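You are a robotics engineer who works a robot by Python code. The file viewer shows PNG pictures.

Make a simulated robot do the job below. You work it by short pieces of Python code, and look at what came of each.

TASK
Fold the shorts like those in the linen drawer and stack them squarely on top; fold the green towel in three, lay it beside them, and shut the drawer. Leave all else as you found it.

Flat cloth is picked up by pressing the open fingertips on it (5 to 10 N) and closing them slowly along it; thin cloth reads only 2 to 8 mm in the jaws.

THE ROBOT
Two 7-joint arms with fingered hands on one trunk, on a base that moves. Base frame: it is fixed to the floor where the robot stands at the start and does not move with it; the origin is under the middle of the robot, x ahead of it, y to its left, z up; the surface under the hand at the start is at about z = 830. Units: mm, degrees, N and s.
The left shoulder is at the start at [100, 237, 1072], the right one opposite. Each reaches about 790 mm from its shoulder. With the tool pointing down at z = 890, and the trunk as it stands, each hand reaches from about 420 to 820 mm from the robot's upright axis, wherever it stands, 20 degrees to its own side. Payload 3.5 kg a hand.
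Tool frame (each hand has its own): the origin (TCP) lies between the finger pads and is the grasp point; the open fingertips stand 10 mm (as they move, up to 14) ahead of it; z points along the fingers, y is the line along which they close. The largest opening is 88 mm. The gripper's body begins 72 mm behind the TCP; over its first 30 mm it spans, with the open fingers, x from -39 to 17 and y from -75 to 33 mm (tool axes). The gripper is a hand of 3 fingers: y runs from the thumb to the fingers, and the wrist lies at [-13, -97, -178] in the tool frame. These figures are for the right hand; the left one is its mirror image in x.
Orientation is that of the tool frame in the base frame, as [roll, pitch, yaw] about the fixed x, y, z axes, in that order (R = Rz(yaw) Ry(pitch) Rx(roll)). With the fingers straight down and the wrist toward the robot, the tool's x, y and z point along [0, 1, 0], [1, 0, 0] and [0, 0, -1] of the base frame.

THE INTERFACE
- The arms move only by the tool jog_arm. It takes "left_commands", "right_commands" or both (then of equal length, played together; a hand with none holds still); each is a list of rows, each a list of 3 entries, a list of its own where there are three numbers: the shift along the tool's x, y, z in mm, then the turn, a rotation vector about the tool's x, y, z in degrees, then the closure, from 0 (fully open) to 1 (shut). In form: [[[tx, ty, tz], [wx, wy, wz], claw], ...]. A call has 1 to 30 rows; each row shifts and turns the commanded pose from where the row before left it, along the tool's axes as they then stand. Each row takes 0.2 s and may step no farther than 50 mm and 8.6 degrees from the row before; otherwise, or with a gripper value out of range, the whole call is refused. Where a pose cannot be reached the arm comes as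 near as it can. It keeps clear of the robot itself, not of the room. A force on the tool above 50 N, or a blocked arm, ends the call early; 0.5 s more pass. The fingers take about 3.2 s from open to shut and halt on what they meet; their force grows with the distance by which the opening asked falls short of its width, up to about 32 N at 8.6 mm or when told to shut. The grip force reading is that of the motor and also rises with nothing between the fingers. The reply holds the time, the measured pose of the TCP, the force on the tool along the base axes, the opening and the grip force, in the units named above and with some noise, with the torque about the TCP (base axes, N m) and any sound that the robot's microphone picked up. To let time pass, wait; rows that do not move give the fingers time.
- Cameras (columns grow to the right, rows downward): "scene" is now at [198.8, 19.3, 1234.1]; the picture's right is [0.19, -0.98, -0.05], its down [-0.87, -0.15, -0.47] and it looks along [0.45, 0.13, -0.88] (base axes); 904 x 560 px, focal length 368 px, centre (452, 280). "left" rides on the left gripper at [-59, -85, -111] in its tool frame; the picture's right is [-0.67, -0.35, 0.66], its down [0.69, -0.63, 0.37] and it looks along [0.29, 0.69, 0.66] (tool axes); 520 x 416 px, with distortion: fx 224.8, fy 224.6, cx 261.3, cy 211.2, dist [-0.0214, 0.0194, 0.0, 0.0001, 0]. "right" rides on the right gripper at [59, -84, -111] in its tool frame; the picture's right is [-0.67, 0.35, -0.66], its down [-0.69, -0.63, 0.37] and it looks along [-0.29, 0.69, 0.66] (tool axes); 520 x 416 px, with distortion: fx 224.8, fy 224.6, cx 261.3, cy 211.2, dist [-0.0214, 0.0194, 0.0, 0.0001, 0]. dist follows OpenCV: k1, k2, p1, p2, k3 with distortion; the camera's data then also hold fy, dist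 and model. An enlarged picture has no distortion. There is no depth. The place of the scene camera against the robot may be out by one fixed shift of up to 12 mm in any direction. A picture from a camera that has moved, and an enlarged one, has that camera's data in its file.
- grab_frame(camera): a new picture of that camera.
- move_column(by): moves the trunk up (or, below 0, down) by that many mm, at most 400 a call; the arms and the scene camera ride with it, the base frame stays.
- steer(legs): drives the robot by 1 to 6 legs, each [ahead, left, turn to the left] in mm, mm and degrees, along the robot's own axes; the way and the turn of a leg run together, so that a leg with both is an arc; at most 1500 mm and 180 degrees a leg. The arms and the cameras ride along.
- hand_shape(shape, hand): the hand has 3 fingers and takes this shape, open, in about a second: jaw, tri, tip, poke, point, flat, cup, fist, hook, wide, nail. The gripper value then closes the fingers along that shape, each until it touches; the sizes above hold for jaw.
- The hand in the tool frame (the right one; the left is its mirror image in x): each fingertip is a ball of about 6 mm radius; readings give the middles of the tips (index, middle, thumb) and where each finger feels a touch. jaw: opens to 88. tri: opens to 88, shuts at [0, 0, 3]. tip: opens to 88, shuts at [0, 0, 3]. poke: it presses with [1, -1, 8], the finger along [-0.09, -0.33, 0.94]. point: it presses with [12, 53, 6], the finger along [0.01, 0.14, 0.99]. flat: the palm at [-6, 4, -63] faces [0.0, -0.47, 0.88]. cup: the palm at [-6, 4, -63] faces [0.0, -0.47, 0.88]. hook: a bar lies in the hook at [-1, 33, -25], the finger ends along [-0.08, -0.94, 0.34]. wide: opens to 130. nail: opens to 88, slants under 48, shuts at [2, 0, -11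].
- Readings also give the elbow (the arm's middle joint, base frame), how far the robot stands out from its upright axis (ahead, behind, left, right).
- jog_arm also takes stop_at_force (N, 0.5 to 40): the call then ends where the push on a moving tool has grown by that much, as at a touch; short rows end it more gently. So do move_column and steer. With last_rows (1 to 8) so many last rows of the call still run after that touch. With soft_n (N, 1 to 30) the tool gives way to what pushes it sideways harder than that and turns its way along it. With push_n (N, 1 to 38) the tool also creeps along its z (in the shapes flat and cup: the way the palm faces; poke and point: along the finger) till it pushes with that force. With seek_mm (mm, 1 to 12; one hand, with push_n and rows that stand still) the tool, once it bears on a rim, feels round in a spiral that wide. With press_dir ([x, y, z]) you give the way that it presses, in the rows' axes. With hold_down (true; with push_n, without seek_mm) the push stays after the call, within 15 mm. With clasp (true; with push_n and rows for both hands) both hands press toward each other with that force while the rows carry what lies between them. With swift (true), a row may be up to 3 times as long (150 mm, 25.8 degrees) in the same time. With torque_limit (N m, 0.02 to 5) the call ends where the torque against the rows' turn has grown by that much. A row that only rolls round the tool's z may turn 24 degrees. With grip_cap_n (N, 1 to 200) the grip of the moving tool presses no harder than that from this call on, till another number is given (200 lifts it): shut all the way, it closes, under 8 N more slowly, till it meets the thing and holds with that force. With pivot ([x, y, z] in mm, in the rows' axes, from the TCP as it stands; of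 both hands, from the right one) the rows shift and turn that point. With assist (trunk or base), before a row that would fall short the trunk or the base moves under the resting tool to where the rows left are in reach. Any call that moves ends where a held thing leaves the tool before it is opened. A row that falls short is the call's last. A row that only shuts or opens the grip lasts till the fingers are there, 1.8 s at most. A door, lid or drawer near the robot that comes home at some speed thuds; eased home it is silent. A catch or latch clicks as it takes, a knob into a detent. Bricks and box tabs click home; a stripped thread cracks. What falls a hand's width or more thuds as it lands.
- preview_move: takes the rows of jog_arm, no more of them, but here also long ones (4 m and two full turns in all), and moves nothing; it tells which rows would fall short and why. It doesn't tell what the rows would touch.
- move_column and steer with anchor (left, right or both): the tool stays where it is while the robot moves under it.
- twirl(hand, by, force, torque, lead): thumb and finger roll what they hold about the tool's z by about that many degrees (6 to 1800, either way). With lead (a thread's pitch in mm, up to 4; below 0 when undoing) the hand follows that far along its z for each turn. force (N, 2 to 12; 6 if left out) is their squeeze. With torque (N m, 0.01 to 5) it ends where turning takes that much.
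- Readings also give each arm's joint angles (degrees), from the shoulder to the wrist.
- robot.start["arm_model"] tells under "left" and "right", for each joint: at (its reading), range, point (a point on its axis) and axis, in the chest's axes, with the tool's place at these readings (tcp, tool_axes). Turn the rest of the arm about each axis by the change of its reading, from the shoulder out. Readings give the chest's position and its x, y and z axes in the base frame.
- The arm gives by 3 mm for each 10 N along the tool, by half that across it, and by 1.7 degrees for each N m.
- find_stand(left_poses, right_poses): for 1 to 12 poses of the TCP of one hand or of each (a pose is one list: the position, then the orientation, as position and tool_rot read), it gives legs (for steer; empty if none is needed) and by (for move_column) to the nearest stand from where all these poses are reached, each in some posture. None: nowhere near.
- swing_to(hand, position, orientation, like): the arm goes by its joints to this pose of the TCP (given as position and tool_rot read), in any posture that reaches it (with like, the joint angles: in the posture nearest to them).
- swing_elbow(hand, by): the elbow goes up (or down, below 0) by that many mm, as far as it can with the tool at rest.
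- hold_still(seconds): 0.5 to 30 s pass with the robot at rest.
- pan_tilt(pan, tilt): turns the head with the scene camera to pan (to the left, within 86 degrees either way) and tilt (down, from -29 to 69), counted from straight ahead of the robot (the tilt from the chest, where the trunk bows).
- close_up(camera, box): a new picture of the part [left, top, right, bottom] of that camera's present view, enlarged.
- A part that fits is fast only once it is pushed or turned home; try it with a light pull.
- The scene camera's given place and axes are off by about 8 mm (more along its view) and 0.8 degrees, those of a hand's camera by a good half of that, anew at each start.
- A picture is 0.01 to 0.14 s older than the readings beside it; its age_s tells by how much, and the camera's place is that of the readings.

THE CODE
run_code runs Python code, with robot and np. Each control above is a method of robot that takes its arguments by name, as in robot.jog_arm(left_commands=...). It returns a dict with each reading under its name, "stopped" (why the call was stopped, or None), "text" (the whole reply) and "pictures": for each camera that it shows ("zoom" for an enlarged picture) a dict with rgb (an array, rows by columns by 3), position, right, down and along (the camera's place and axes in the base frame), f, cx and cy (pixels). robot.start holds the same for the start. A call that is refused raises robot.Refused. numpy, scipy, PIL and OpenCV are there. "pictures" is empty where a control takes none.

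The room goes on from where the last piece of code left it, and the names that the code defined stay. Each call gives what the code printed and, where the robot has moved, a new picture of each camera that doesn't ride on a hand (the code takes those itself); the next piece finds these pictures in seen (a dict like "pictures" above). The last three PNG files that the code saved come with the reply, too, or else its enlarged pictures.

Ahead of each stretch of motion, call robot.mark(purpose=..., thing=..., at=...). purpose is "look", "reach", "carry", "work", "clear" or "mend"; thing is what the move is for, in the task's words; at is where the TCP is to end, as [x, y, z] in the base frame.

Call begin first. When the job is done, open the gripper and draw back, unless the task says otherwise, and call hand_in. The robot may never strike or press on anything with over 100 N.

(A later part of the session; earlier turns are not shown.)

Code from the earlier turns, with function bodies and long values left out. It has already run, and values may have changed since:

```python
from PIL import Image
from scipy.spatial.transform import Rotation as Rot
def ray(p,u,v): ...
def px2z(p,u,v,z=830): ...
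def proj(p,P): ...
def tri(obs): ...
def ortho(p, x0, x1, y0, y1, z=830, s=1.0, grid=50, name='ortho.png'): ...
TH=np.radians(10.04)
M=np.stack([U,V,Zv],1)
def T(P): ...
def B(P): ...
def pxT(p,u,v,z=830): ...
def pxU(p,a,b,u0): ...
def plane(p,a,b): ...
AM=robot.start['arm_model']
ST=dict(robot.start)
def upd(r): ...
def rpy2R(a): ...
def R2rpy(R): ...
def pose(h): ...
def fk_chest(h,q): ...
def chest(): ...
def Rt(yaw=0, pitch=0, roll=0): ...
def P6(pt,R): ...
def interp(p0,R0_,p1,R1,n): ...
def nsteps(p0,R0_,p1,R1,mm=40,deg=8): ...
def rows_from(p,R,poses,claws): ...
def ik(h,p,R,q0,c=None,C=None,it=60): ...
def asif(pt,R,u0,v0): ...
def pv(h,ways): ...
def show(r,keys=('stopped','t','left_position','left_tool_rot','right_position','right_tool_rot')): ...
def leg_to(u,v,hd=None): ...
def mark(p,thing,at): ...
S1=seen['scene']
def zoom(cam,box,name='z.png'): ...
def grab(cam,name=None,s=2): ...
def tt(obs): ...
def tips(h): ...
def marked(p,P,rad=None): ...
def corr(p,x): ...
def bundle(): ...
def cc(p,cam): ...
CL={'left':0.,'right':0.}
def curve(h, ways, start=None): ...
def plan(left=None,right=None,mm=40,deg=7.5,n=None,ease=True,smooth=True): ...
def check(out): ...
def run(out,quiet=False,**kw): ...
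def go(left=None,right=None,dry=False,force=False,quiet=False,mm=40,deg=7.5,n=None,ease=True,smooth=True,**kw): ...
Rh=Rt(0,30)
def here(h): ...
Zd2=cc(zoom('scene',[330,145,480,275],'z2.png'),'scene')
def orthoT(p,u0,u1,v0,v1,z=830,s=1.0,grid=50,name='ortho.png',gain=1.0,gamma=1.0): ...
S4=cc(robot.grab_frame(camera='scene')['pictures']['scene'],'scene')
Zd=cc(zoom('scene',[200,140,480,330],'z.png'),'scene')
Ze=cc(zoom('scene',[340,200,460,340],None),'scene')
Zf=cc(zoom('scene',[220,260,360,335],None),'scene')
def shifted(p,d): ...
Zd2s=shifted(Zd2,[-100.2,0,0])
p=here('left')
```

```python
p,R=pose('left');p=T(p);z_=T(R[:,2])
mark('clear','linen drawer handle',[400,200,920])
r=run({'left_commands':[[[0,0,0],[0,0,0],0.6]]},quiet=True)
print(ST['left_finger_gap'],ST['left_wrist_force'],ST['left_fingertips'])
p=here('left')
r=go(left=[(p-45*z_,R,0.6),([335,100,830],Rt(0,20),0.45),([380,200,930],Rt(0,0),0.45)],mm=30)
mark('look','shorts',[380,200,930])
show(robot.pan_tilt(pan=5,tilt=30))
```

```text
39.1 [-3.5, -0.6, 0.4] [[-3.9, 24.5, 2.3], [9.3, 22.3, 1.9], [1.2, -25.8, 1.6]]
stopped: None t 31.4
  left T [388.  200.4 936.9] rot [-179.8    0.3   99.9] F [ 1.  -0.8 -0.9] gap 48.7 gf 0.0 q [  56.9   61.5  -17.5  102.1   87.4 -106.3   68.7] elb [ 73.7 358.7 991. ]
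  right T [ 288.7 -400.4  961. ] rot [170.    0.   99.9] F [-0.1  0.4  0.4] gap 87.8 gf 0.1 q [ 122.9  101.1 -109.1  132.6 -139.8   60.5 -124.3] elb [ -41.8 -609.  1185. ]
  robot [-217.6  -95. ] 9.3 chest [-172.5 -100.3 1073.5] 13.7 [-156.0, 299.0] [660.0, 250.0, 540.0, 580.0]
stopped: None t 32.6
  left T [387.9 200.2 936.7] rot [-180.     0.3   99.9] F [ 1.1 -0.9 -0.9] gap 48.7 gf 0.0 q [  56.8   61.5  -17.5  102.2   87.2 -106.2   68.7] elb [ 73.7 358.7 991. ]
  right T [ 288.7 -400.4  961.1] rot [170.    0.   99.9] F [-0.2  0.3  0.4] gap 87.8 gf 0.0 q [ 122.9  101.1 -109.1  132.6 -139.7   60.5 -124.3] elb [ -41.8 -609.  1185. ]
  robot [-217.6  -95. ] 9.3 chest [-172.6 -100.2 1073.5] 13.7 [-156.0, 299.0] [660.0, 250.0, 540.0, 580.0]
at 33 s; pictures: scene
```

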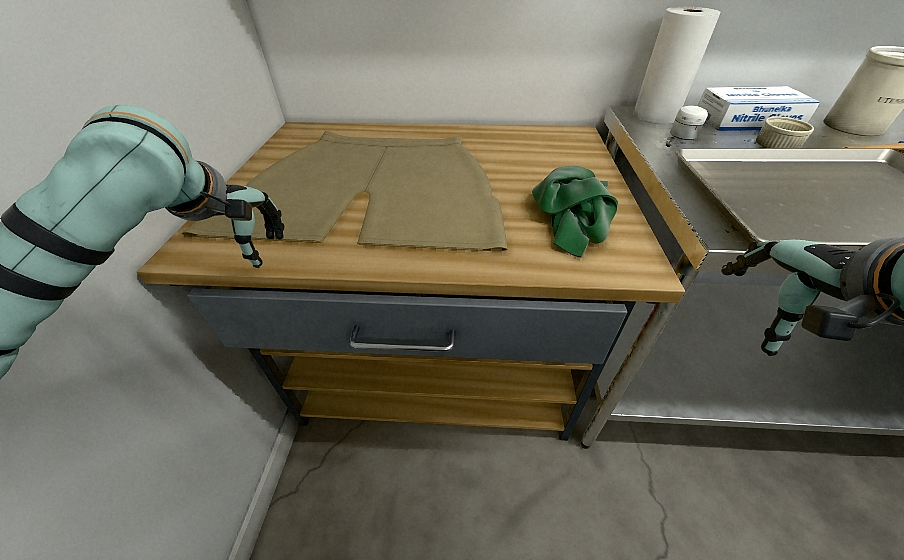

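```python
S5=cc(seen['scene'],'scene')
Z5=cc(zoom('scene',[130,60,700,330],'z.png'),'scene')
orthoT(Z5,400,1150,-520,540,s=1.0);
for z in(880,900,920): print(z,'steel top',pxT(S5,707,250,z),pxT(S5,611,108,z),pxT(S5,665,120,z))
print(tt([(S5,707,250),(S4,808,114)]))
print('shelves');tt([(S5,283,388),(cc(S1,'scene'),326,244)]);tt([(S5,300,416),(cc(S1,'scene'),342,273)]);tt([(S5,585,446),(cc(S1,'scene'),608,324)])
print('wall',pxT(S5,292,420,0),pxT(S5,248,558,0),pxT(S5,286,123),pxT(S5,138,273))
```

```text
880 steel top [ 490.3 -472.6  880. ] [1126.  -468.2  880. ] [1041.7 -589.7  880. ]
900 steel top [ 464.9 -453.2  900. ] [1067.8 -449.   900. ] [ 987.8 -564.2  900. ]
920 steel top [ 439.6 -433.8  920. ] [1009.5 -429.8  920. ] [ 933.9 -538.7  920. ]
[ 495.4 -476.3  876. ] [0.2 0.2]
[ 495.4 -476.3  876. ]
shelves
[531.6 465.1 264.4] [0.8 0.8]
[ 640.5  585.4 -163.6] [0.8 0.8]
[ 565.3 -523.4  -94.7] [2.3 2.3]
wall [550.8 529.6   0. ] [154.4 500.5  -0. ] [1108.8  498.2  830. ] [433.4 493.3 830. ]
at 33 s; pictures: z.png, ortho.png
```

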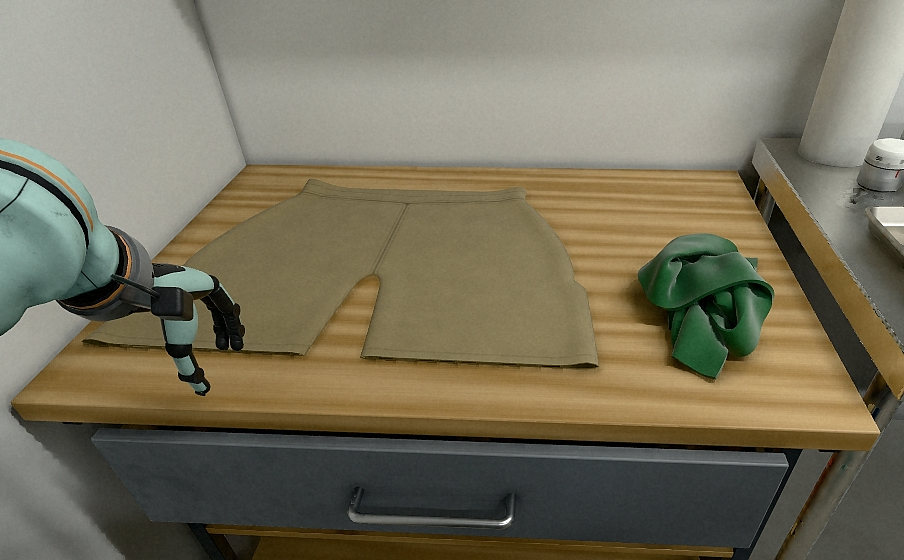

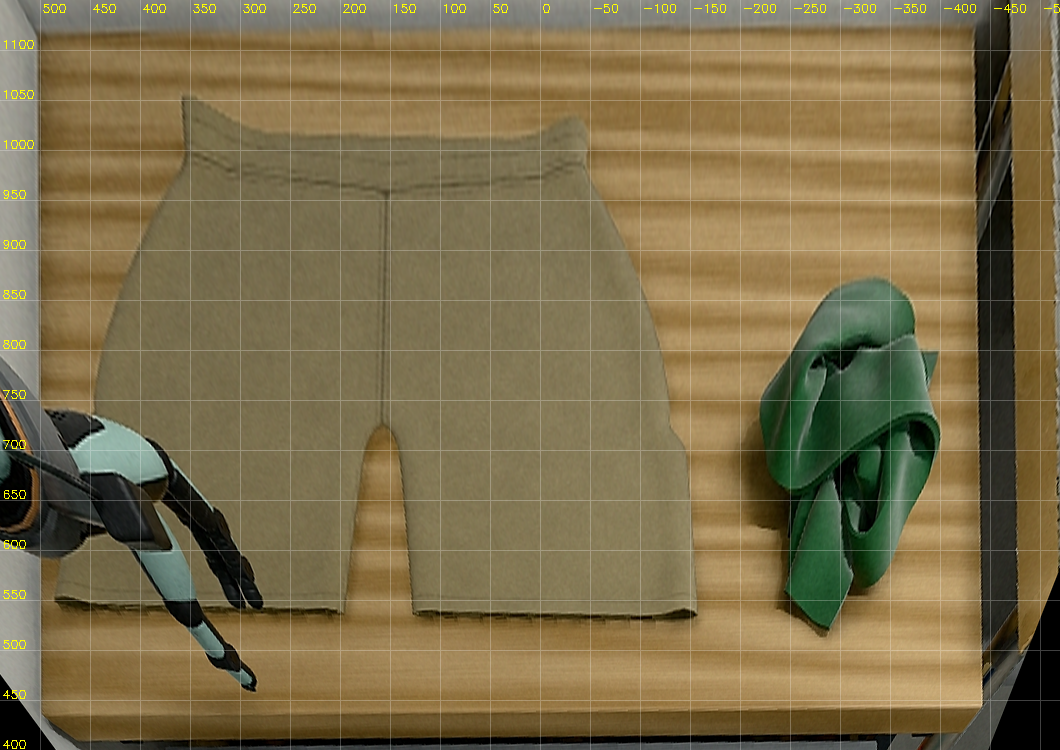

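```python
def rel(pt,R):
    x,y,hd=ST['robot x, y, heading'];Rz=Rot.from_euler('z',hd,degrees=True).as_matrix()
    return Rz@np.array(pt,float)+[x,y,0],Rz@M.T@R
def pv1(h,ways):
    t=pv(h,ways);return t.split('\n')[0]
for d in(760,780,800,820,840,860,880,900,930):
    print(d,pv1('left',[rel([d,237,838],Rt(0,0))]))
for d in(420,380,340,300,260):
    print(d,pv1('left',[rel([d,150,838],Rt(0,0))]))
for z in(700,780):
  for d in(200,150,100,50):
    print(z,d,pv1('left',[rel([450,150,z],Rt(-45,0)),rel([330,50,z],Rt(-100,20)),rel([d,0,z],Rt(-130,20))]))
```

```text
760 every row is in reach
780 every row is in reach
800 left hand would fall short: row 1 (row 1: the arm is stretched; short by 13.0 mm and 0.0 degrees; the last pose is in reach with the trunk moved by -150.0 mm; with assist the robot looks for a place from which the rows are in reach)
820 left hand would fall short: row 1 (row 1: the arm is stretched; short by 35.0 mm and 0.0 degrees; the last pose is in reach with the trunk moved by -100.0 mm; with assist the robot looks for a place from which the rows are in reach)
840 left hand would fall short: row 1 (row 1: the arm is stretched; short by 57.0 mm and 0.0 degrees; the last pose is in reach with the trunk moved by -100.0 mm; with assist the robot looks for a place from which the rows are in reach)
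860 left hand would fall short: row 1 (row 1: the arm is stretched; short by 78.0 mm and 0.0 degrees; the last pose is in reach with the trunk moved by -150.0 mm; with assist the robot looks for a place from which the rows are in reach)
880 left hand would fall short: row 1 (row 1: the arm is stretched; short by 99.0 mm and 0.0 degrees; no clear posture reaches the last pose from here; it does with the base 100.0 mm ahead and 0.0 to the left and the trunk moved by -150.0; with assist the robot looks for a place from which the rows are in reach)
900 left hand would fall short: row 1 (row 1: the arm is stretched; short by 119.0 mm and 0.0 degrees; no clear posture reaches the last pose from here; it does with the base 100.0 mm ahead and 0.0 to the left and the trunk moved by -150.0; with assist the robot looks for a place from which the rows are in reach)
930 left hand would fall short: row 1 (row 1: the arm is stretched; short by 150.0 mm and 0.0 degrees; no clear posture reaches the last pose from here; it does with the base 200.0 mm ahead and 0.0 to the left; with assist the robot looks for a place from which the rows are in reach)
420 every row is in reach
380 left hand would fall short: row 1 (row 1: joint 4 at its end (1 is at the shoulder); short by 56.0 mm and 0.0 degrees; the last pose is in reach with the trunk moved by 50.0 mm; with assist the robot looks for a place from which the rows are in reach)
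340 left hand would fall short: row 1 (row 1: joint 4 at its end (1 is at the shoulder); short by 106.0 mm and 0.0 degrees; the last pose is in reach with the trunk moved by 100.0 mm; with assist the robot looks for a place from which the rows are in reach)
300 left hand would fall short: row 1 (row 1: joint 4 at its end (1 is at the shoulder); short by 150.0 mm and 0.0 degrees; the last pose is in reach with the trunk moved by 100.0 mm; with assist the robot looks for a place from which the rows are in reach)
260 left hand would fall short: row 1 (row 1: joint 4 at its end (1 is at the shoulder); short by 191.0 mm and 0.0 degrees; the last pose is in reach with the trunk moved by 150.0 mm; with assist the robot looks for a place from which the rows are in reach)
700 200 every row is in reach
700 150 every row is in reach
700 100 left hand would fall short: row 3 (row 3: the arm would meet the robot's body; short by 52.0 mm and 7.0 degrees; the last pose is in reach with the trunk moved by -50.0 mm; with assist the robot looks for a place from which the rows are in reach)
700 50 left hand would fall short: row 3 (row 3: the arm would meet the robot's body; short by 104.0 mm and 11.0 degrees; no clear posture reaches the last pose from here; it does with the base -100.0 mm ahead and 0.0 to the left; it does with the tool turned by [14.0, 3.0, -4.0] degrees about the base axes; with assist the robot looks for a place from which the rows are in reach)
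780 200 every row is in reach
780 150 every row is in reach
780 100 every row is in reach
780 50 left hand would fall short: row 3 (row 3: joint 4, 6 at its end (1 is at the shoulder); short by 96.0 mm and 10.0 degrees; the last pose is in reach with the trunk moved by 100.0 mm; with assist the robot looks for a place from which the rows are in reach)
at 33 s; pictures: scene
```

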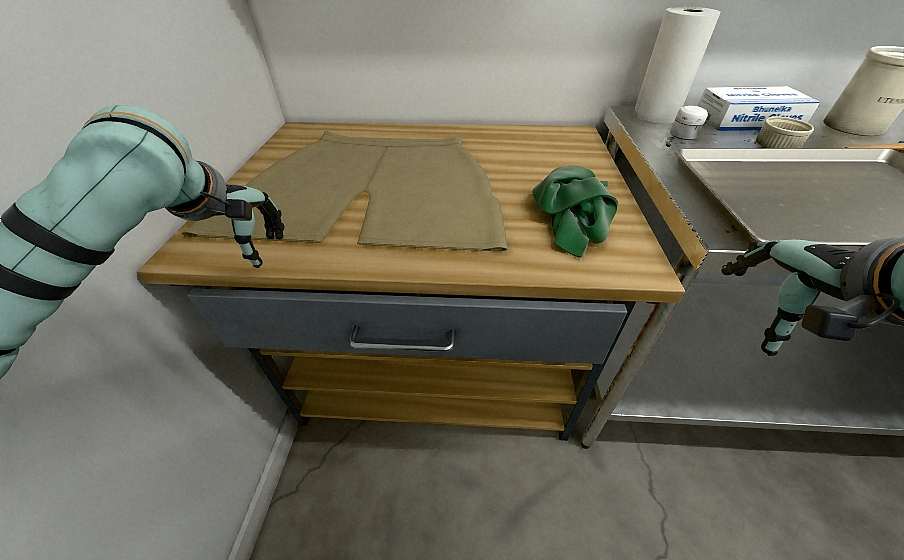

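```python
print('leg',pxT(S5,563,438,0),pxU(S5,637,305,460),pxU(S5,637,305,500),pxT(S5,301,424,0),'steel leg',pxT(S5,585,446,0))
def chest_at(u,v,hd,dz=0):
    Rz=Rot.from_euler('z',hd+np.degrees(TH),degrees=True).as_matrix()
    tilt=13.7-0.05*dz
    return B([u,v,0])+Rz@[48.3-0.45*dz,0,1073.5+dz],Rz@Rot.from_euler('y',tilt,degrees=True).as_matrix()
def segd(a,b,c,d):
    t=np.linspace(0,1,7)[:,None];P=a+(b-a)*t;Q=c+(d-c)*t
    return np.linalg.norm(P[:,None]-Q[None],axis=2).min()
QL0=np.array([66,58,-35.5,99,80,-97.6,75.]);QR0=np.array([66,58,-35.5,99,-100,97.6,-105.])
def reachd(h,pt,R,c,C):
    w=B(pt)+R@np.array([13 if h=='left' else -13,-97,-178.]);s=c+C@np.array([53,236*(1 if h=='left' else -1),12.])
    return np.linalg.norm(w-s),T(w),C.T@(w-c)
for name,G1,G2,y1,y2,p1,p2 in(('start',[500,425,838],[890,290,838],80,80,0,0),('end',[492,-195,845],[890,-80,845],70,70,20,20),('end2',[492,-95,845],[890,20,845],70,70,20,20),('end0',[492,-195,845],[890,-80,845],45,60,0,20)):
    best=[]
    for u in(100,130,160,190):
      for v in np.arange(-640,120,40):
        for hd in(10,20,30,40,50,60):
            c,C=chest_at(u,v,hd)
            d1,w1,r1=reachd('left',G1,Rt(y1,p1),c,C);d2,w2,r2=reachd('right',G2,Rt(y2,p2),c,C)
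            sc=min(585-d1,585-d2,d1-330,d2-330,(r1[0]-260)+0.5*max(0,r1[1]),(r1[1]+170))
            best.append((round(sc),u,v,hd,round(d1),round(d2),r1.round()))
    best.sort(key=lambda x:-x[0]);print(name)
    for b in best[:6]: print('  ',b)
```

```text
leg [ 549.5 -422.4    0. ] [ 460.  -388.2  774.9] [ 500.  -413.5  732.1] [538.7 492.1   0. ] steel leg [ 527.3 -492.     0. ]
start
   (89, 190, np.int64(0), 60, 455, 496, array([382., -77.,  34.]))
   (74, 190, np.int64(40), 50, 404, 506, array([359., -27.,  28.]))
   (73, 190, np.int64(40), 60, 445, 479, array([348., -97.,  26.]))
   (70, 190, np.int64(-40), 60, 467, 515, array([416., -57.,  42.]))
   (69, 190, np.int64(80), 50, 400, 489, array([329., -53.,  21.]))
   (68, 160, np.int64(80), 50, 429, 517, array([348., -76.,  26.]))
end
   (22, 190, np.int64(-560), 60, 402, 551, array([282., -93., -29.]))
   (12, 160, np.int64(-560), 60, 432, 573, array([ 296., -119.,  -25.]))
   (7, 190, np.int64(-600), 60, 406, 578, array([315., -73., -20.]))
   (5, 130, np.int64(-520), 60, 461, 573, array([ 277., -165.,  -30.]))
   (3, 130, np.int64(-480), 50, 431, 582, array([ 270., -134.,  -31.]))
   (3, 160, np.int64(-520), 50, 396, 582, array([282., -85., -29.]))
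end2
   (21, 190, np.int64(-480), 60, 404, 564, array([298., -83., -24.]))
   (19, 160, np.int64(-440), 60, 431, 561, array([ 279., -129.,  -29.]))
   (12, 190, np.int64(-440), 50, 366, 573, array([278., -49., -29.]))
   (7, 160, np.int64(-400), 50, 399, 570, array([267., -98., -32.]))
   (5, 190, np.int64(-440), 60, 402, 538, array([ 265., -103.,  -33.]))
   (1, 130, np.int64(-440), 60, 460, 584, array([ 294., -155.,  -26.]))
end0
   (50, 160, np.int64(-520), 60, 414, 535, array([312., -87.,  24.]))
   (46, 190, np.int64(-560), 60, 393, 539, array([331., -41.,  29.]))
   (37, 190, np.int64(-520), 60, 385, 512, array([297., -61.,  21.]))
   (33, 130, np.int64(-480), 60, 440, 535, array([ 293., -133.,   19.]))
   (32, 160, np.int64(-480), 50, 372, 544, array([292., -50.,  19.]))
   (27, 130, np.int64(-520), 60, 444, 558, array([ 327., -113.,   28.]))
at 33 s; pictures: none, as the robot has not moved
```

```python
def family(h,pt,R,c,C,q0,step=8,n=14):
    lim=np.array(AM[h]['range']);q,e,pts=ik(h,B(pt),R,q0,c,C,200);out=[(q,e,pts)]
    for sg in(1,-1):
        qq=q.copy();nv=None
        for i in range(n):
            x,Rx,p_,ax=fk_chest(h,qq);J=np.vstack([np.cross(ax,x-p_).T,200*ax.T]);v=np.linalg.svd(J)[2][-1]
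            if nv is None: v=v*np.sign(v[2])*sg
            elif v@nv<0: v=-v
            nv=v;q2,e,p2=ik(h,B(pt),R,qq+step*v*2,c,C)
            if e>1 or np.linalg.norm(q2-qq)<2: break
            qq=q2
            out.append((qq,e,p2)) if sg==1 else out.insert(0,(qq,e,p2))
    return out
def pf(h,pt,R,st,q0):
    c,C=chest_at(*st)
    for q,e,pts in family(h,pt,R,c,C,q0): print('   ',q,round(e,1),'elb',T(pts[3]),'wr',T(pts[6]))
print('drag L');pf('left',[575,300,838],Rt(10),(30,-90,10),QL0)
print('start L');pf('left',[500,425,838],Rt(85),(170,-20,55),QL0)
print('start R');pf('right',[885,290,838],Rt(85),(170,-20,55),QR0)
print('end L');pf('left',[492,-195,845],Rt(65,10),(160,-530,58),QL0)
print('end R');pf('right',[885,-80,845],Rt(70,20),(160,-530,58),QR0)
```

```text
drag L
    [ 129.2   63.3 -146.   101.5   62.4  -24.5   97.7] 0.1 elb [ 283.6  351.9 1220.4] wr [510.1 301.4 972. ]
    [ 123.9   68.1 -136.7  101.8   67.   -30.9   91. ] 0.1 elb [ 272.6  372.5 1202.1] wr [510.  301.4 971.9]
    [ 117.1   72.1 -126.   102.1   69.8  -37.3   86.2] 0.1 elb [ 262.2  390.1 1181.1] wr [510.  301.4 971.9]
    [ 109.2   75.  -114.5  102.4   71.5  -43.3   82.8] 0.0 elb [ 253.2  403.9 1159.4] wr [510.  301.4 971.9]
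    [ 100.6   76.7 -102.7  102.6   72.7  -48.9   80.2] 0.0 elb [ 245.7  414.2 1137.5] wr [510.  301.4 971.9]
    [ 91.8  77.3 -90.7 102.7  73.6 -54.2  77.9] 0.0 elb [ 239.2  421.8 1115.3] wr [510.  301.4 971.9]
    [ 83.   76.8 -78.7 102.6  74.2 -59.6  75.9] 0.0 elb [ 233.5  427.  1092.3] wr [510.  301.4 971.9]
    [ 74.4  75.2 -66.8 102.4  74.5 -65.1  74. ] 0.0 elb [ 228.6  429.8 1067.5] wr [510.  301.4 971.9]
    [ 66.2  72.4 -55.  102.2  74.5 -71.1  72. ] 0.1 elb [ 224.4  429.7 1040.1] wr [510.  301.4 971.9]
    [ 58.9  68.2 -43.5 101.8  74.  -77.8  69.8] 0.1 elb [ 221.3  425.7 1009.5] wr [510.  301.4 972. ]
    [ 52.7  62.5 -32.6 101.5  72.9 -85.1  67.2] 0.2 elb [219.7 416.3 975.6] wr [509.9 301.4 971.8]
    [ 48.1  55.3 -22.4 101.2  71.2 -93.   64.2] 0.1 elb [220.5 399.7 940.1] wr [510.  301.4 972. ]
    [  45.1   46.8  -13.   101.    68.6 -100.9   60.5] 0.1 elb [224.2 375.2 905.6] wr [510.  301.4 972. ]
    [  43.7   37.7   -4.3  100.9   65.1 -108.4   55.9] 0.1 elb [231.2 343.  875.5] wr [510.  301.4 972. ]
    [  43.6   28.2    4.   100.9   60.4 -114.7   50.3] 0.1 elb [241.1 305.2 852.6] wr [510.  301.4 972. ]
    [  44.8   19.1   12.   101.    54.5 -119.2   43.5] 0.1 elb [253.2 264.6 838.8] wr [510.  301.4 972. ]
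    [  47.1   10.6   19.7  101.1   47.6 -121.7   35.8] 0.1 elb [266.3 224.8 834.3] wr [510.  301.4 972. ]
    [  50.2    3.2   27.4  101.3   40.  -122.1   27.5] 0.1 elb [279.5 187.9 837.6] wr [510.  301.4 972. ]
    [  54.    -3.3   35.1  101.6   32.2 -120.9   18.8] 0.1 elb [292.1 155.2 847. ] wr [510.  301.4 972. ]
    [  58.6   -8.8   43.   101.8   24.4 -118.5   10.2] 0.1 elb [304.1 126.6 861.2] wr [510.  301.4 971.9]
    [  63.8  -13.3   51.3  102.1   16.9 -115.2    1.7] 0.0 elb [315.2 102.  878.9] wr [510.  301.4 971.9]
    [  69.6  -17.    59.9  102.3    9.8 -111.3   -6.5] 0.0 elb [325.6  81.3 899.4] wr [510.  301.4 971.9]
    [  75.9  -19.6   69.   102.5    3.1 -107.   -14.3] 0.0 elb [335.   64.3 922.1] wr [510.  301.4 971.9]
    [  82.7  -21.3   78.3  102.6   -3.2 -102.3  -21.8] 0.0 elb [343.7  50.9 946.6] wr [510.  301.4 971.9]
    [ 89.7 -22.   87.9 102.7  -9.1 -97.3 -29.1] 0.6 elb [351.6  41.3 972.6] wr [509.9 301.8 972.1]
start L
    [ 146.2    0.3 -146.    87.   127.2  -45.3  133. ] 0.2 elb [ 298.2  276.5 1232.8] wr [481.9 362.5 971.9]
    [ 142.5    5.5 -139.8   87.2  119.9  -52.7  138.7] 0.1 elb [ 288.8  305.3 1230. ] wr [481.8 362.6 971.9]
    [ 137.6   10.9 -132.5   87.5  113.7  -61.9  143.6] 0.1 elb [ 277.5  337.  1220.7] wr [481.8 362.6 971.9]
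    [ 131.9   15.7 -124.5   87.7  108.8  -71.6  147.3] 0.0 elb [ 265.6  367.2 1204.7] wr [481.8 362.6 971.9]
    [ 125.6   19.6 -115.9   87.9  104.9  -81.8  150.1] 0.0 elb [ 253.7  393.9 1182.3] wr [481.8 362.6 971.9]
    [ 118.8   22.5 -107.    88.1  101.7  -92.   152.3] 0.0 elb [ 242.5  415.7 1154.7] wr [481.8 362.6 971.9]
    [ 111.6   24.2  -97.8   88.2   98.9 -102.2  154. ] 0.0 elb [ 232.6  431.7 1123.1] wr [481.8 362.6 971.9]
    [ 104.2   24.6  -88.5   88.3   96.4 -112.4  155.3] 0.0 elb [ 224.3  441.3 1088.4] wr [481.8 362.6 971.9]
    [  96.7   23.8  -79.1   88.2   93.9 -122.6  156.3] 0.0 elb [ 217.9  444.2 1051.9] wr [481.8 362.6 971.9]
    [  89.5   21.6  -69.8   88.1   91.2 -132.7  156.8] 0.1 elb [ 213.6  439.9 1014.6] wr [481.8 362.6 971.9]
    [  82.5   18.1  -60.5   87.9   87.9 -142.5  156.6] 0.0 elb [211.7 428.1 977.7] wr [481.8 362.6 971.9]
    [  75.9   13.4  -51.5   87.6   83.3 -151.3  155.2] 0.1 elb [212.5 408.8 942.9] wr [481.8 362.6 971.9]
    [  70.3    7.9  -43.4   87.3   76.3 -157.1  151.2] 0.1 elb [215.8 384.4 914.3] wr [481.8 362.5 972. ]
    [  66.1    2.8  -36.8   87.1   66.9 -158.2  144.3] 0.1 elb [220.2 360.  894.4] wr [481.8 362.6 971.9]
    [  63.1   -1.9  -31.5   86.9   56.3 -156.1  135.9] 0.1 elb [225.1 337.5 881.3] wr [481.8 362.6 971.9]
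    [  60.6   -6.2  -26.9   86.7   45.5 -152.4  127.1] 0.0 elb [230.2 316.4 872.6] wr [481.8 362.6 971.9]
    [  58.6  -10.5  -22.5   86.6   34.7 -147.8  118.3] 0.0 elb [235.6 295.7 866.9] wr [481.8 362.6 971.9]
    [  56.9  -14.9  -18.2   86.5   24.1 -142.7  109.7] 0.0 elb [241.3 274.8 863.9] wr [481.8 362.6 971.9]
    [  55.4  -19.4  -13.8   86.4   13.5 -137.1  101.3] 0.0 elb [247.5 253.5 863.5] wr [481.8 362.6 971.9]
    [  54.7  -22.   -11.2   86.3    7.8 -133.8   96.8] 0.2 elb [251.1 241.7 864.4] wr [481.8 362.7 971.9]
start R
    [  73.7   66.5  -57.5   52.1  -89.6   63.  -171. ] 222.0 elb [ 721.1  -23.1 1044.4] wr [908.1 229.6 976.5]
end L
    [ 169.   -18.4 -139.    99.8  107.8  -30.6  150.7] 0.2 elb [ 281.6 -374.5 1240.7] wr [ 444.1 -267.6  965.7]
    [ 168.2  -17.5 -138.5   99.9  106.8  -32.   151.6] 0.1 elb [ 281.6 -369.4 1242.4] wr [ 444.1 -267.6  965.8]
    [ 161.8  -11.4 -134.3  100.2  101.7  -42.3  155.8] 0.0 elb [ 281.1 -329.2 1249.5] wr [ 444.1 -267.6  965.8]
    [ 154.8   -5.3 -129.3  100.5   98.2  -53.5  158.3] 0.0 elb [ 278.7 -285.9 1248.7] wr [ 444.1 -267.6  965.8]
    [ 147.5    0.1 -123.6  100.8   95.7  -64.9  159.9] 0.0 elb [ 274.5 -242.9 1239. ] wr [ 444.1 -267.6  965.8]
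    [ 139.8    4.8 -117.4  101.1   93.8  -76.3  160.9] 0.0 elb [ 268.6 -202.9 1220.6] wr [ 444.1 -267.6  965.8]
    [ 131.7    8.6 -110.8  101.3   92.2  -87.7  161.6] 0.0 elb [ 261.4 -167.7 1194.4] wr [ 444.1 -267.6  965.8]
    [ 123.4   11.4 -103.8  101.5   90.9  -99.   161.9] 0.0 elb [ 253.3 -138.9 1161.6] wr [ 444.1 -267.6  965.8]
    [ 114.9   13.   -96.5  101.6   89.5 -110.1  161.9] 0.0 elb [ 244.6 -117.6 1123.6] wr [ 444.1 -267.6  965.8]
    [ 106.2   13.4  -89.   101.7   88.1 -121.1  161.7] 0.0 elb [ 235.7 -104.7 1081.8] wr [ 444.1 -267.6  965.8]
    [  97.4   12.7  -81.5  101.6   86.4 -131.8  161. ] 0.1 elb [ 226.9 -100.9 1037.7] wr [ 444.1 -267.6  965.8]
    [  88.5   10.6  -73.9  101.5   83.9 -142.1  159.6] 0.1 elb [ 218.6 -106.8  992.7] wr [ 444.1 -267.7  965.9]
    [  79.9    7.4  -66.7  101.3   79.8 -150.8  156.5] 0.1 elb [ 211.1 -122.4  949.6] wr [ 444.2 -267.7  965.9]
    [  72.2    3.3  -60.4  101.    73.1 -155.9  150.9] 0.1 elb [ 205.4 -145.2  913.2] wr [ 444.1 -267.7  965.8]
    [  66.    -0.6  -55.5  100.8   64.  -156.5  142.7] 0.1 elb [ 201.6 -169.4  886.9] wr [ 444.1 -267.6  965.8]
    [  61.    -4.3  -51.7  100.6   53.9 -154.   133.3] 0.1 elb [ 199.2 -192.9  868.2] wr [ 444.2 -267.6  965.8]
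    [  56.7   -7.9  -48.5  100.4   43.6 -150.   123.8] 0.0 elb [ 197.7 -216.   854.4] wr [ 444.2 -267.6  965.8]
    [  52.6  -11.6  -45.6  100.2   33.4 -145.3  114.3] 0.0 elb [ 196.9 -239.5  844.1] wr [ 444.2 -267.6  965.8]
    [  48.6  -15.4  -42.9  100.    23.2 -139.9  105. ] 0.0 elb [ 196.6 -263.9  836.6] wr [ 444.2 -267.6  965.8]
    [  44.6  -19.4  -40.3   99.7   13.3 -134.1   95.9] 0.0 elb [ 196.8 -289.5  832.2] wr [ 444.2 -267.6  965.8]
    [  42.   -22.   -38.9   99.6    7.3 -130.3   90.5] 0.2 elb [ 197.2 -305.6  830.9] wr [ 444.1 -267.5  965.7]
end R
    [  75.8   59.   -63.4   50.   -89.7   28.1 -171. ] 103.0 elb [ 698.3 -468.3 1028.3] wr [ 862.5 -183.3  951.4]
at 33 s; pictures: none, as the robot has not moved
```

```python
def pf(h,pt,R,st,q0,zr=(900,1130)):
    c,C=chest_at(*st)
    f=family(h,pt,R,c,C,q0)
    for q,e,pts in f:
        if zr[0]<pts[3][2]<zr[1] or len(f)<4: print('   ',q,round(e,1),'elb',T(pts[3]),'wr',T(pts[6]))
print('drag R');pf('right',[570,-110,838],Rt(10),(30,-110,10),QL0)
print('start R');pf('right',[885,290,838],Rt(85),(170,-20,55),QL0)
print('end R');pf('right',[885,-80,845],Rt(70,20),(160,-530,58),QL0)
```

```text
drag R
    [100.1  54.  -92.  116.5  73.4 -84.3 120.9] 0.0 elb [ 463.8 -410.5 1109.5] wr [ 509.4 -133.6  971.8]
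    [ 91.2  53.5 -81.4 116.4  73.9 -91.8 118.3] 0.0 elb [ 461.9 -420.3 1073.2] wr [ 509.4 -133.6  971.8]
    [ 82.6  51.7 -70.9 116.3  74.  -99.4 115.7] 0.0 elb [ 457.  -425.2 1035.3] wr [ 509.4 -133.6  971.9]
    [  74.3   48.3  -60.7  116.1   73.7 -107.2  112.9] 0.1 elb [ 448.6 -424.4  995.8] wr [ 509.4 -133.6  971.9]
    [  66.6   43.3  -50.9  115.7   72.7 -115.   109.6] 0.0 elb [ 436.2 -417.1  955.2] wr [ 509.4 -133.6  971.8]
    [  59.7   36.9  -41.7  115.4   70.7 -122.7  105.5] 0.1 elb [ 419.6 -402.2  915.2] wr [ 509.4 -133.6  971.9]
start R
    [ 100.4   70.7 -115.1   59.8  163.   -41.5  -39.8] 0.1 elb [ 717.5  -11.  1123.8] wr [892.1 225.4 971.8]
    [  99.7   70.9 -113.7   59.9  161.6  -41.8  -38.9] 0.0 elb [ 718.   -12.3 1122.1] wr [892.  225.4 971.8]
    [  94.6   72.  -103.5   60.   152.4  -44.2  -33.2] 0.0 elb [ 720.9  -20.7 1109.6] wr [892.  225.4 971.8]
    [ 89.   72.5 -92.7  60.1 144.1 -47.2 -28. ] 0.0 elb [ 723.   -27.9 1095.7] wr [892.  225.4 971.8]
    [ 83.2  72.3 -81.4  60.  136.4 -50.9 -23.5] 0.0 elb [ 724.3  -33.7 1080.4] wr [892.  225.4 971.8]
    [ 77.3  71.4 -69.8  59.9 129.2 -55.2 -19.4] 0.0 elb [ 724.5  -38.  1063.8] wr [892.  225.4 971.9]
    [ 71.7  69.5 -58.1  59.7 122.5 -60.1 -16. ] 0.0 elb [ 723.4  -40.3 1045.8] wr [892.  225.4 971.9]
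    [ 66.6  66.8 -46.3  59.5 115.9 -65.6 -13.1] 0.0 elb [ 720.9  -40.2 1026.5] wr [892.  225.4 971.9]
    [ 62.4  63.1 -34.6  59.2 109.4 -71.7 -10.7] 0.0 elb [ 716.7  -37.1 1006.3] wr [892.  225.4 971.9]
    [ 59.3  58.6 -23.1  59.  102.8 -78.4  -8.9] 0.0 elb [710.4 -30.4 985.9] wr [892.  225.4 971.9]
    [ 57.4  53.3 -11.8  58.9  96.1 -85.4  -7.8] 0.0 elb [702.  -19.8 966.3] wr [892.  225.4 971.9]
    [ 56.7  47.6  -0.8  58.8  89.1 -92.6  -7.5] 0.0 elb [691.5  -5.  949. ] wr [892.  225.4 971.9]
    [ 57.2  41.6  10.   58.8  81.8 -99.5  -8.1] 0.0 elb [679.4  13.4 935.4] wr [892.  225.4 971.9]
    [  58.8   35.7   20.6   59.    74.1 -105.9   -9.7] 0.0 elb [666.2  34.8 926.7] wr [892.  225.4 971.9]
    [  61.4   30.1   31.1   59.2   65.7 -111.1  -12.4] 0.1 elb [652.8  57.7 923.6] wr [892.  225.4 971.9]
    [  64.8   25.3   41.5   59.4   56.8 -114.9  -16.2] 0.1 elb [640.2  80.7 926.4] wr [892.  225.4 971.9]
    [  68.8   21.2   51.5   59.6   47.3 -117.   -21. ] 0.1 elb [629.  102.1 934.3] wr [892.  225.4 971.9]
    [  73.1   18.1   61.3   59.8   37.3 -117.5  -26.6] 0.1 elb [619.8 121.1 946.3] wr [892.  225.4 971.9]
    [  77.7   16.    70.6   59.9   27.2 -116.5  -32.7] 0.0 elb [612.6 137.2 961.3] wr [892.1 225.4 971.9]
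    [  82.3   14.7   79.7   60.    17.  -114.3  -39. ] 0.0 elb [607.5 150.3 978.5] wr [892.1 225.4 971.9]
    [  86.9   14.2   88.6   60.     6.9 -111.2  -45.4] 0.0 elb [604.4 160.5 997.3] wr [892.1 225.4 971.9]
    [  91.5   14.4   97.4   60.    -3.3 -107.2  -51.6] 0.0 elb [ 603.1  167.6 1017.3] wr [892.1 225.4 971.8]
    [  95.9   15.4  106.    59.9  -13.5 -102.6  -57.6] 0.0 elb [ 603.6  171.8 1037.9] wr [892.1 225.4 971.8]
    [100.2  17.1 114.6  59.8 -23.6 -97.4 -63.2] 0.0 elb [ 605.9  172.9 1058.8] wr [892.1 225.4 971.8]
end R
    [  94.    60.2 -108.1   50.6  163.   -13.2  -41.9] 0.1 elb [ 694.6 -447.3 1085.6] wr [ 860.8 -183.6  949. ]
    [  92.8   60.5 -105.1   50.7  156.3  -13.6  -36.9] 0.0 elb [ 695.6 -449.6 1082.2] wr [ 860.7 -183.6  949. ]
    [ 90.4  60.9 -99.2  50.7 144.5 -15.  -28.4] 0.1 elb [ 697.3 -453.8 1075.2] wr [ 860.7 -183.7  949. ]
    [ 87.4  61.2 -92.2  50.8 133.1 -17.  -20.5] 0.1 elb [ 698.8 -458.3 1066.6] wr [ 860.7 -183.7  949. ]
    [ 83.8  61.1 -83.8  50.8 122.4 -19.8 -13.9] 0.1 elb [ 699.8 -462.8 1055.6] wr [ 860.7 -183.7  949. ]
    [ 79.7  60.4 -73.9  50.7 112.7 -23.6  -8.9] 0.1 elb [ 699.8 -466.8 1042.2] wr [ 860.7 -183.7  949. ]
    [ 75.2  59.  -62.8  50.6 104.  -28.2  -5.6] 0.1 elb [ 698.4 -469.5 1026.4] wr [ 860.7 -183.7  949. ]
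    [ 71.   56.7 -51.   50.4  96.3 -33.3  -3.9] 0.1 elb [ 695.1 -470.3 1009.1] wr [ 860.7 -183.7  949. ]
    [ 67.2  53.5 -38.8  50.2  89.1 -38.9  -3.5] 0.1 elb [ 689.6 -468.4  991.2] wr [ 860.7 -183.7  949. ]
    [ 64.3  49.4 -26.7  49.9  82.2 -44.6  -4.3] 0.0 elb [ 681.8 -463.3  973.6] wr [ 860.8 -183.6  949. ]
    [ 62.5  44.7 -14.6  49.8  75.3 -50.3  -5.9] 0.1 elb [ 671.6 -455.1  957.4] wr [ 860.7 -183.7  949. ]
    [ 61.7  39.6  -2.7  49.7  68.3 -55.8  -8.4] 0.1 elb [ 659.5 -443.5  943.9] wr [ 860.7 -183.7  949. ]
    [ 62.   34.2   9.1  49.7  61.2 -60.9 -11.6] 0.1 elb [ 646.  -429.2  934. ] wr [ 860.7 -183.7  949. ]
    [ 63.3  29.   20.8  49.8  53.9 -65.4 -15.6] 0.1 elb [ 631.8 -412.8  928.7] wr [ 860.7 -183.7  949. ]
    [ 65.6  24.2  32.4  50.   46.3 -69.  -20.1] 0.1 elb [ 617.8 -395.3  928.3] wr [ 860.7 -183.7  949. ]
    [ 68.7  19.9  44.   50.2  38.6 -71.8 -25.2] 0.1 elb [ 604.8 -377.6  932.9] wr [ 860.7 -183.7  949. ]
    [ 72.5  16.5  55.5  50.4  30.8 -73.5 -30.8] 0.1 elb [ 593.5 -360.8  942.1] wr [ 860.7 -183.7  949. ]
    [ 76.8  13.9  66.9  50.6  22.8 -74.3 -36.7] 0.1 elb [ 584.5 -345.8  955.1] wr [ 860.7 -183.7  949. ]
    [ 81.5  12.4  78.2  50.7  14.8 -74.1 -42.8] 0.1 elb [ 578.1 -333.   971.3] wr [ 860.7 -183.7  949. ]
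    [ 86.2  11.8  89.4  50.7   6.6 -73.  -49.1] 0.0 elb [ 574.5 -323.1  989.6] wr [ 860.7 -183.7  949. ]
    [ 90.9  12.2 100.4  50.7  -1.6 -71.  -55.4] 0.0 elb [ 573.6 -316.2 1009.2] wr [ 860.7 -183.7  949. ]
    [ 95.3  13.6 111.2  50.6  -9.9 -68.4 -61.7] 0.0 elb [ 575.4 -312.4 1029.3] wr [ 860.7 -183.7  949. ]
    [ 99.4  15.8 121.8  50.4 -18.4 -65.  -67.9] 0.0 elb [ 579.7 -311.9 1049.1] wr [ 860.7 -183.7  949. ]
    [103.   18.7 132.2  50.3 -27.  -61.1 -74. ] 0.0 elb [ 586.3 -314.6 1067.8] wr [ 860.7 -183.7  949. ]
at 33 s; pictures: none, as the robot has not moved
```

```python
mark('reach','shorts',[570,-100,900])
tgt=P6([330,-210,960],Rt(-10,0))
r=robot.swing_to(hand='right',position=tgt[:3],orientation=tgt[3:],like=[70,52,-50,112,75,-105,105]);show(r)
```

```text
stopped: None t 37.4
  left T [388.3 200.8 936.8] rot [-180.     0.3   99.9] F [-0.3 -0.2  0.2] gap 48.7 gf 0.1 q [  56.8   61.5  -17.5  102.3   87.2 -106.3   68.8] elb [ 73.7 358.7 991. ]
  right T [ 330.1 -210.3  960.1] rot [180.    0.2  89.9] F [-0.   1.  -0.3] gap 87.8 gf 0.1 q [  93.2   52.8  -59.7  112.9   98.8 -120.5  125.5] elb [ 150.1 -477.5 1093. ]
  robot [-217.6  -95. ] 9.3 chest [-172.1  -99.5 1073.9] 13.7 [-156.0, 299.0] [660.0, 250.0, 540.0, 440.0]
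at 37 s; pictures: scene
```

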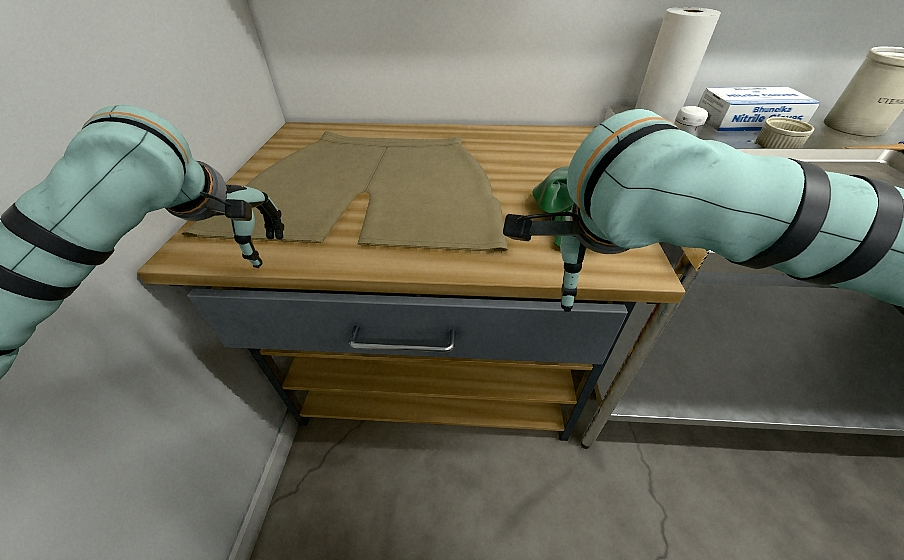

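```python
def drive(u,v,hd,**kw):
    l=leg_to(u,v,hd+np.degrees(TH));r=robot.steer(legs=[l],**kw);show(r);return r
mark('reach','shorts',[570,-100,870])
drive(10,-130,15)
go(left=[([585,300,865],Rt(15),0.45)],right=[([582,-100,865],Rt(0),0.45)],mm=15)
L3=cc(grab('left','left.png'),'left');R3=cc(grab('right','right.png'),'right')
```

```text
stopped: None t 39.8
  left T [509.9 325.4 937. ] rot [-180.     0.3  116.1] F [ 0.2 -0.3 -0.1] gap 48.7 gf 0.0 q [  56.8   61.5  -17.5  102.4   87.3 -106.3   68.8] elb [163.2 388.5 991. ]
  right T [569.  -85.5 960.4] rot [179.9   0.3 106.1] F [ 0.1  1.  -1. ] gap 87.8 gf 0.0 q [  93.3   52.8  -59.7  113.    98.8 -120.5  125.5] elb [ 470.7 -393.1 1093. ]
  robot [  12.3 -133.4] 25.4 chest [  56.1 -119.5 1073.9] 13.7 [-156.0, 298.0] [660.0, 250.0, 540.0, 440.0]
stopped: None t 42.1
  left T [585.6 299.7 864.9] rot [179.9  -0.2 115.1] F [-0.6  0.5  0.5] gap 48.7 gf 0.1 q [ 61.2  47.3 -25.1  85.9  70.2 -94.7  59.3] elb [218.  342.2 956. ]
  right T [ 582.1 -100.1  864.7] rot [-179.8    0.   100.3] F [0.2 1.1 1.1] gap 48.5 gf 0.0 q [  82.4   50.9  -64.2  111.9   83.4 -114.4  128.3] elb [ 466.2 -401.4 1037. ]
  robot [  12.2 -133.4] 25.4 chest [  56.5 -119.8 1073.9] 13.7 [-156.0, 298.0] [720.0, 250.0, 480.0, 440.0]
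at 42 s; pictures: scene, left.png, right.png
```

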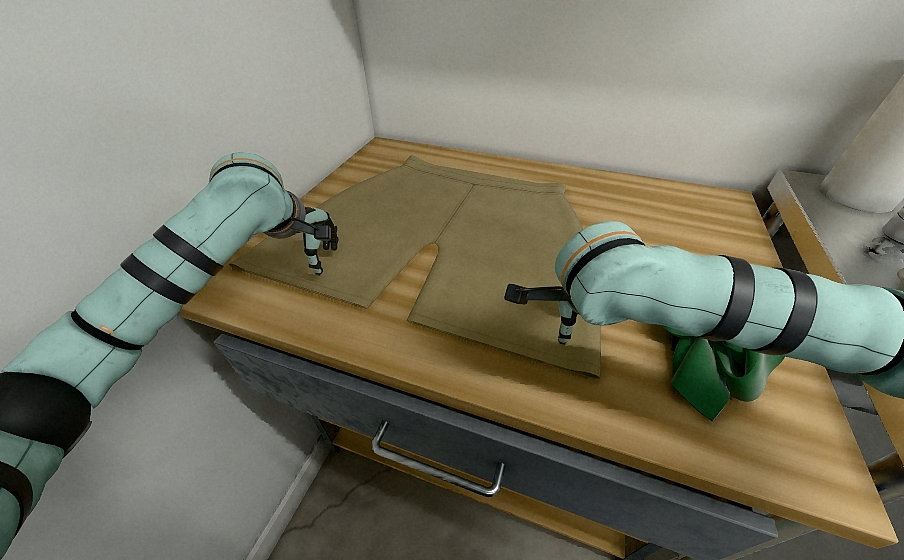

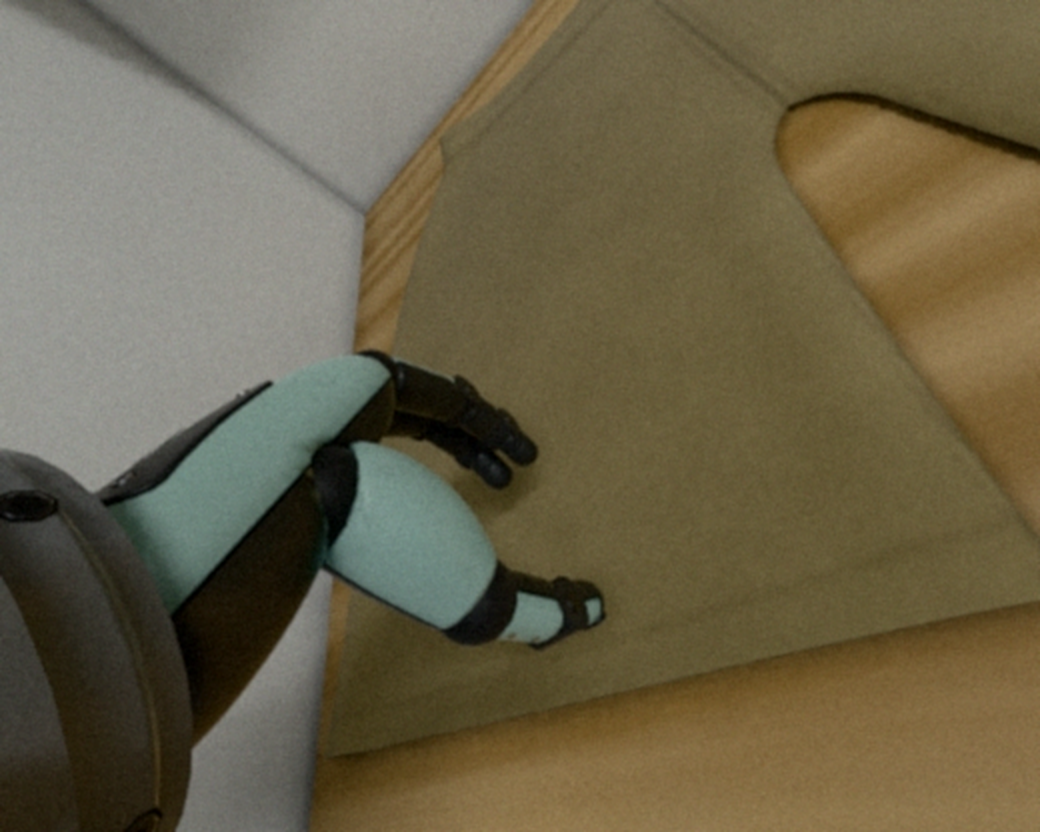

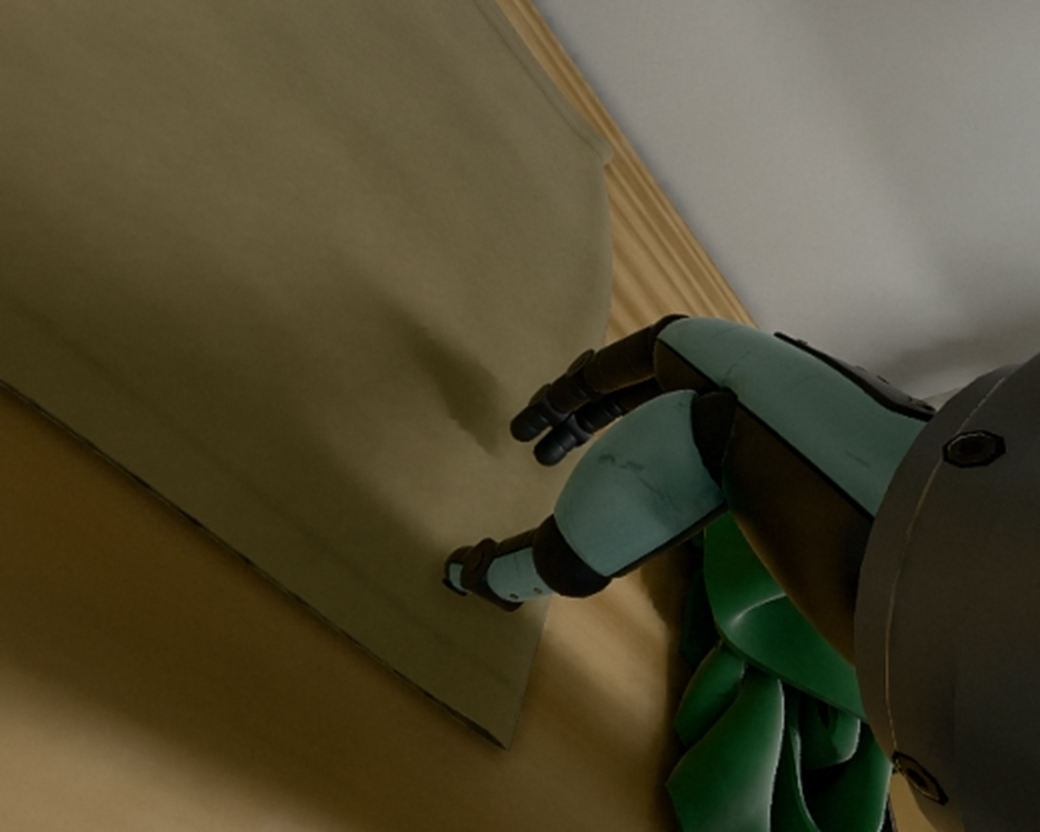

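```python
S6=cc(seen['scene'],'scene')
def planeT(p,a,b):
    o,n=plane(p,a,b);return T(o),T(n)
A=[];b=[]
for p,a,c in((S5,(248,0),(286,122)),(L3,(0,0),(364/2,212/2)),(S6,(355,0),(374,136))):
    o,n=planeT(p,a,c);A.append(n[:2]);b.append(n@o-n[2]*850)
print('room corner',np.linalg.lstsq(np.array(A),np.array(b),rcond=None)[0])
tt([(S5,286,123),(L3,365/2,213/2),(S6,375,137)])
print('L',pxT(L3,329/2,757/2,833),pxT(L3,318/2,757/2),pxT(L3,790/2,106/2,833),'R',pxT(R3,508/2,748/2,833),pxT(R3,0,382/2,833))
mark('work','shorts',[500,-150,840])
dn=[[[0,0,5],[0,0,0],0.45]]*4
r=run({'left_commands':dn,'right_commands':dn},quiet=True)
still=[[[0,0,0],[0,0,0],0.45]]*6
r=run({'left_commands':still,'right_commands':still},push_n=5)
```

```text
room corner [1102.   494.8]
[1117.6  502.2  827.8] [1.3 1.  1.3]
L [541.1 476.4 833. ] [542.8 492.7 830. ] [715.  159.5 833. ] R [ 528.4 -158.3  833. ] [530.   12.5 833. ]
stopped: None t 45.2
  left T [584.9 299.6 840.8] rot [179.8  -0.2 115.1] F [ 0.1 -0.2  3.9] gap 48.1 gf 0.0 q [ 59.   46.3 -25.8  84.9  67.2 -90.9  57.7] elb [213.5 340.  945. ]
  right T [582.4 -99.9 841.2] rot [179.9   0.  100.3] F [-1.6 -1.4  5.7] gap 48.5 gf 0.1 q [  79.7   49.6  -65.3  110.8   78.7 -112.1  127.4] elb [ 463.2 -400.9 1021. ]
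  robot [  12.2 -133.4] 25.4 chest [  55.2 -120.4 1074. ] 13.6 [-156.0, 298.0] [720.0, 250.0, 480.0, 440.0]
  >> left_mean force: [0.07, 0.26, 2.82]
  >> right_mean force: [-1.02, -1.03, 3.28]
at 45 s; pictures: scene
```

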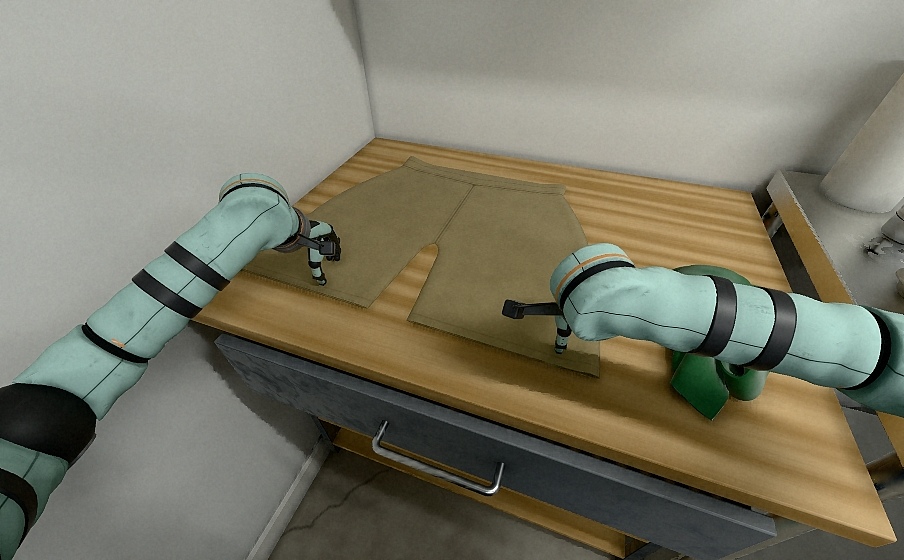

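```python
def slide(d,n,push,hands=('left','right'),claw=None):
    out={}
    for h in hands:
        p,R=pose(h);dd=R.T@B(d[h] if isinstance(d,dict) else d)/n;dd[2]=0
        out[h+'_commands']=[[dd.tolist(),[0,0,0],CL[h] if claw is None else claw]]*n
    return run(out,push_n=push)
r=slide([-32,-23,0],6,5)
S7=cc(grab('scene'),'scene');orthoT(S7,400,1150,-520,540,s=1.0);
R4=cc(grab('right','right.png'),'right')
```

```text
stopped: None t 47.1
  left T [553.5 277.7 841.2] rot [179.8  -0.2 115.1] F [1.6 0.2 3.5] gap 48.3 gf 0.1 q [ 54.8  48.6 -25.6  96.1  68.4 -96.1  65.9] elb [192.9 349.7 937. ]
  right T [ 551.  -122.5  841.3] rot [179.7  -0.1 100.3] F [3.1 2.5 6.1] gap 48.5 gf 0.1 q [  78.3   54.2  -66.1  120.5   80.7 -115.6  134. ] elb [ 458.  -424.4 1026. ]
  robot [  12.2 -133.4] 25.4 chest [  55.7 -119.8 1073.9] 13.7 [-156.0, 298.0] [690.0, 250.0, 500.0, 460.0]
at 47 s; pictures: scene, ortho.png, right.png
```

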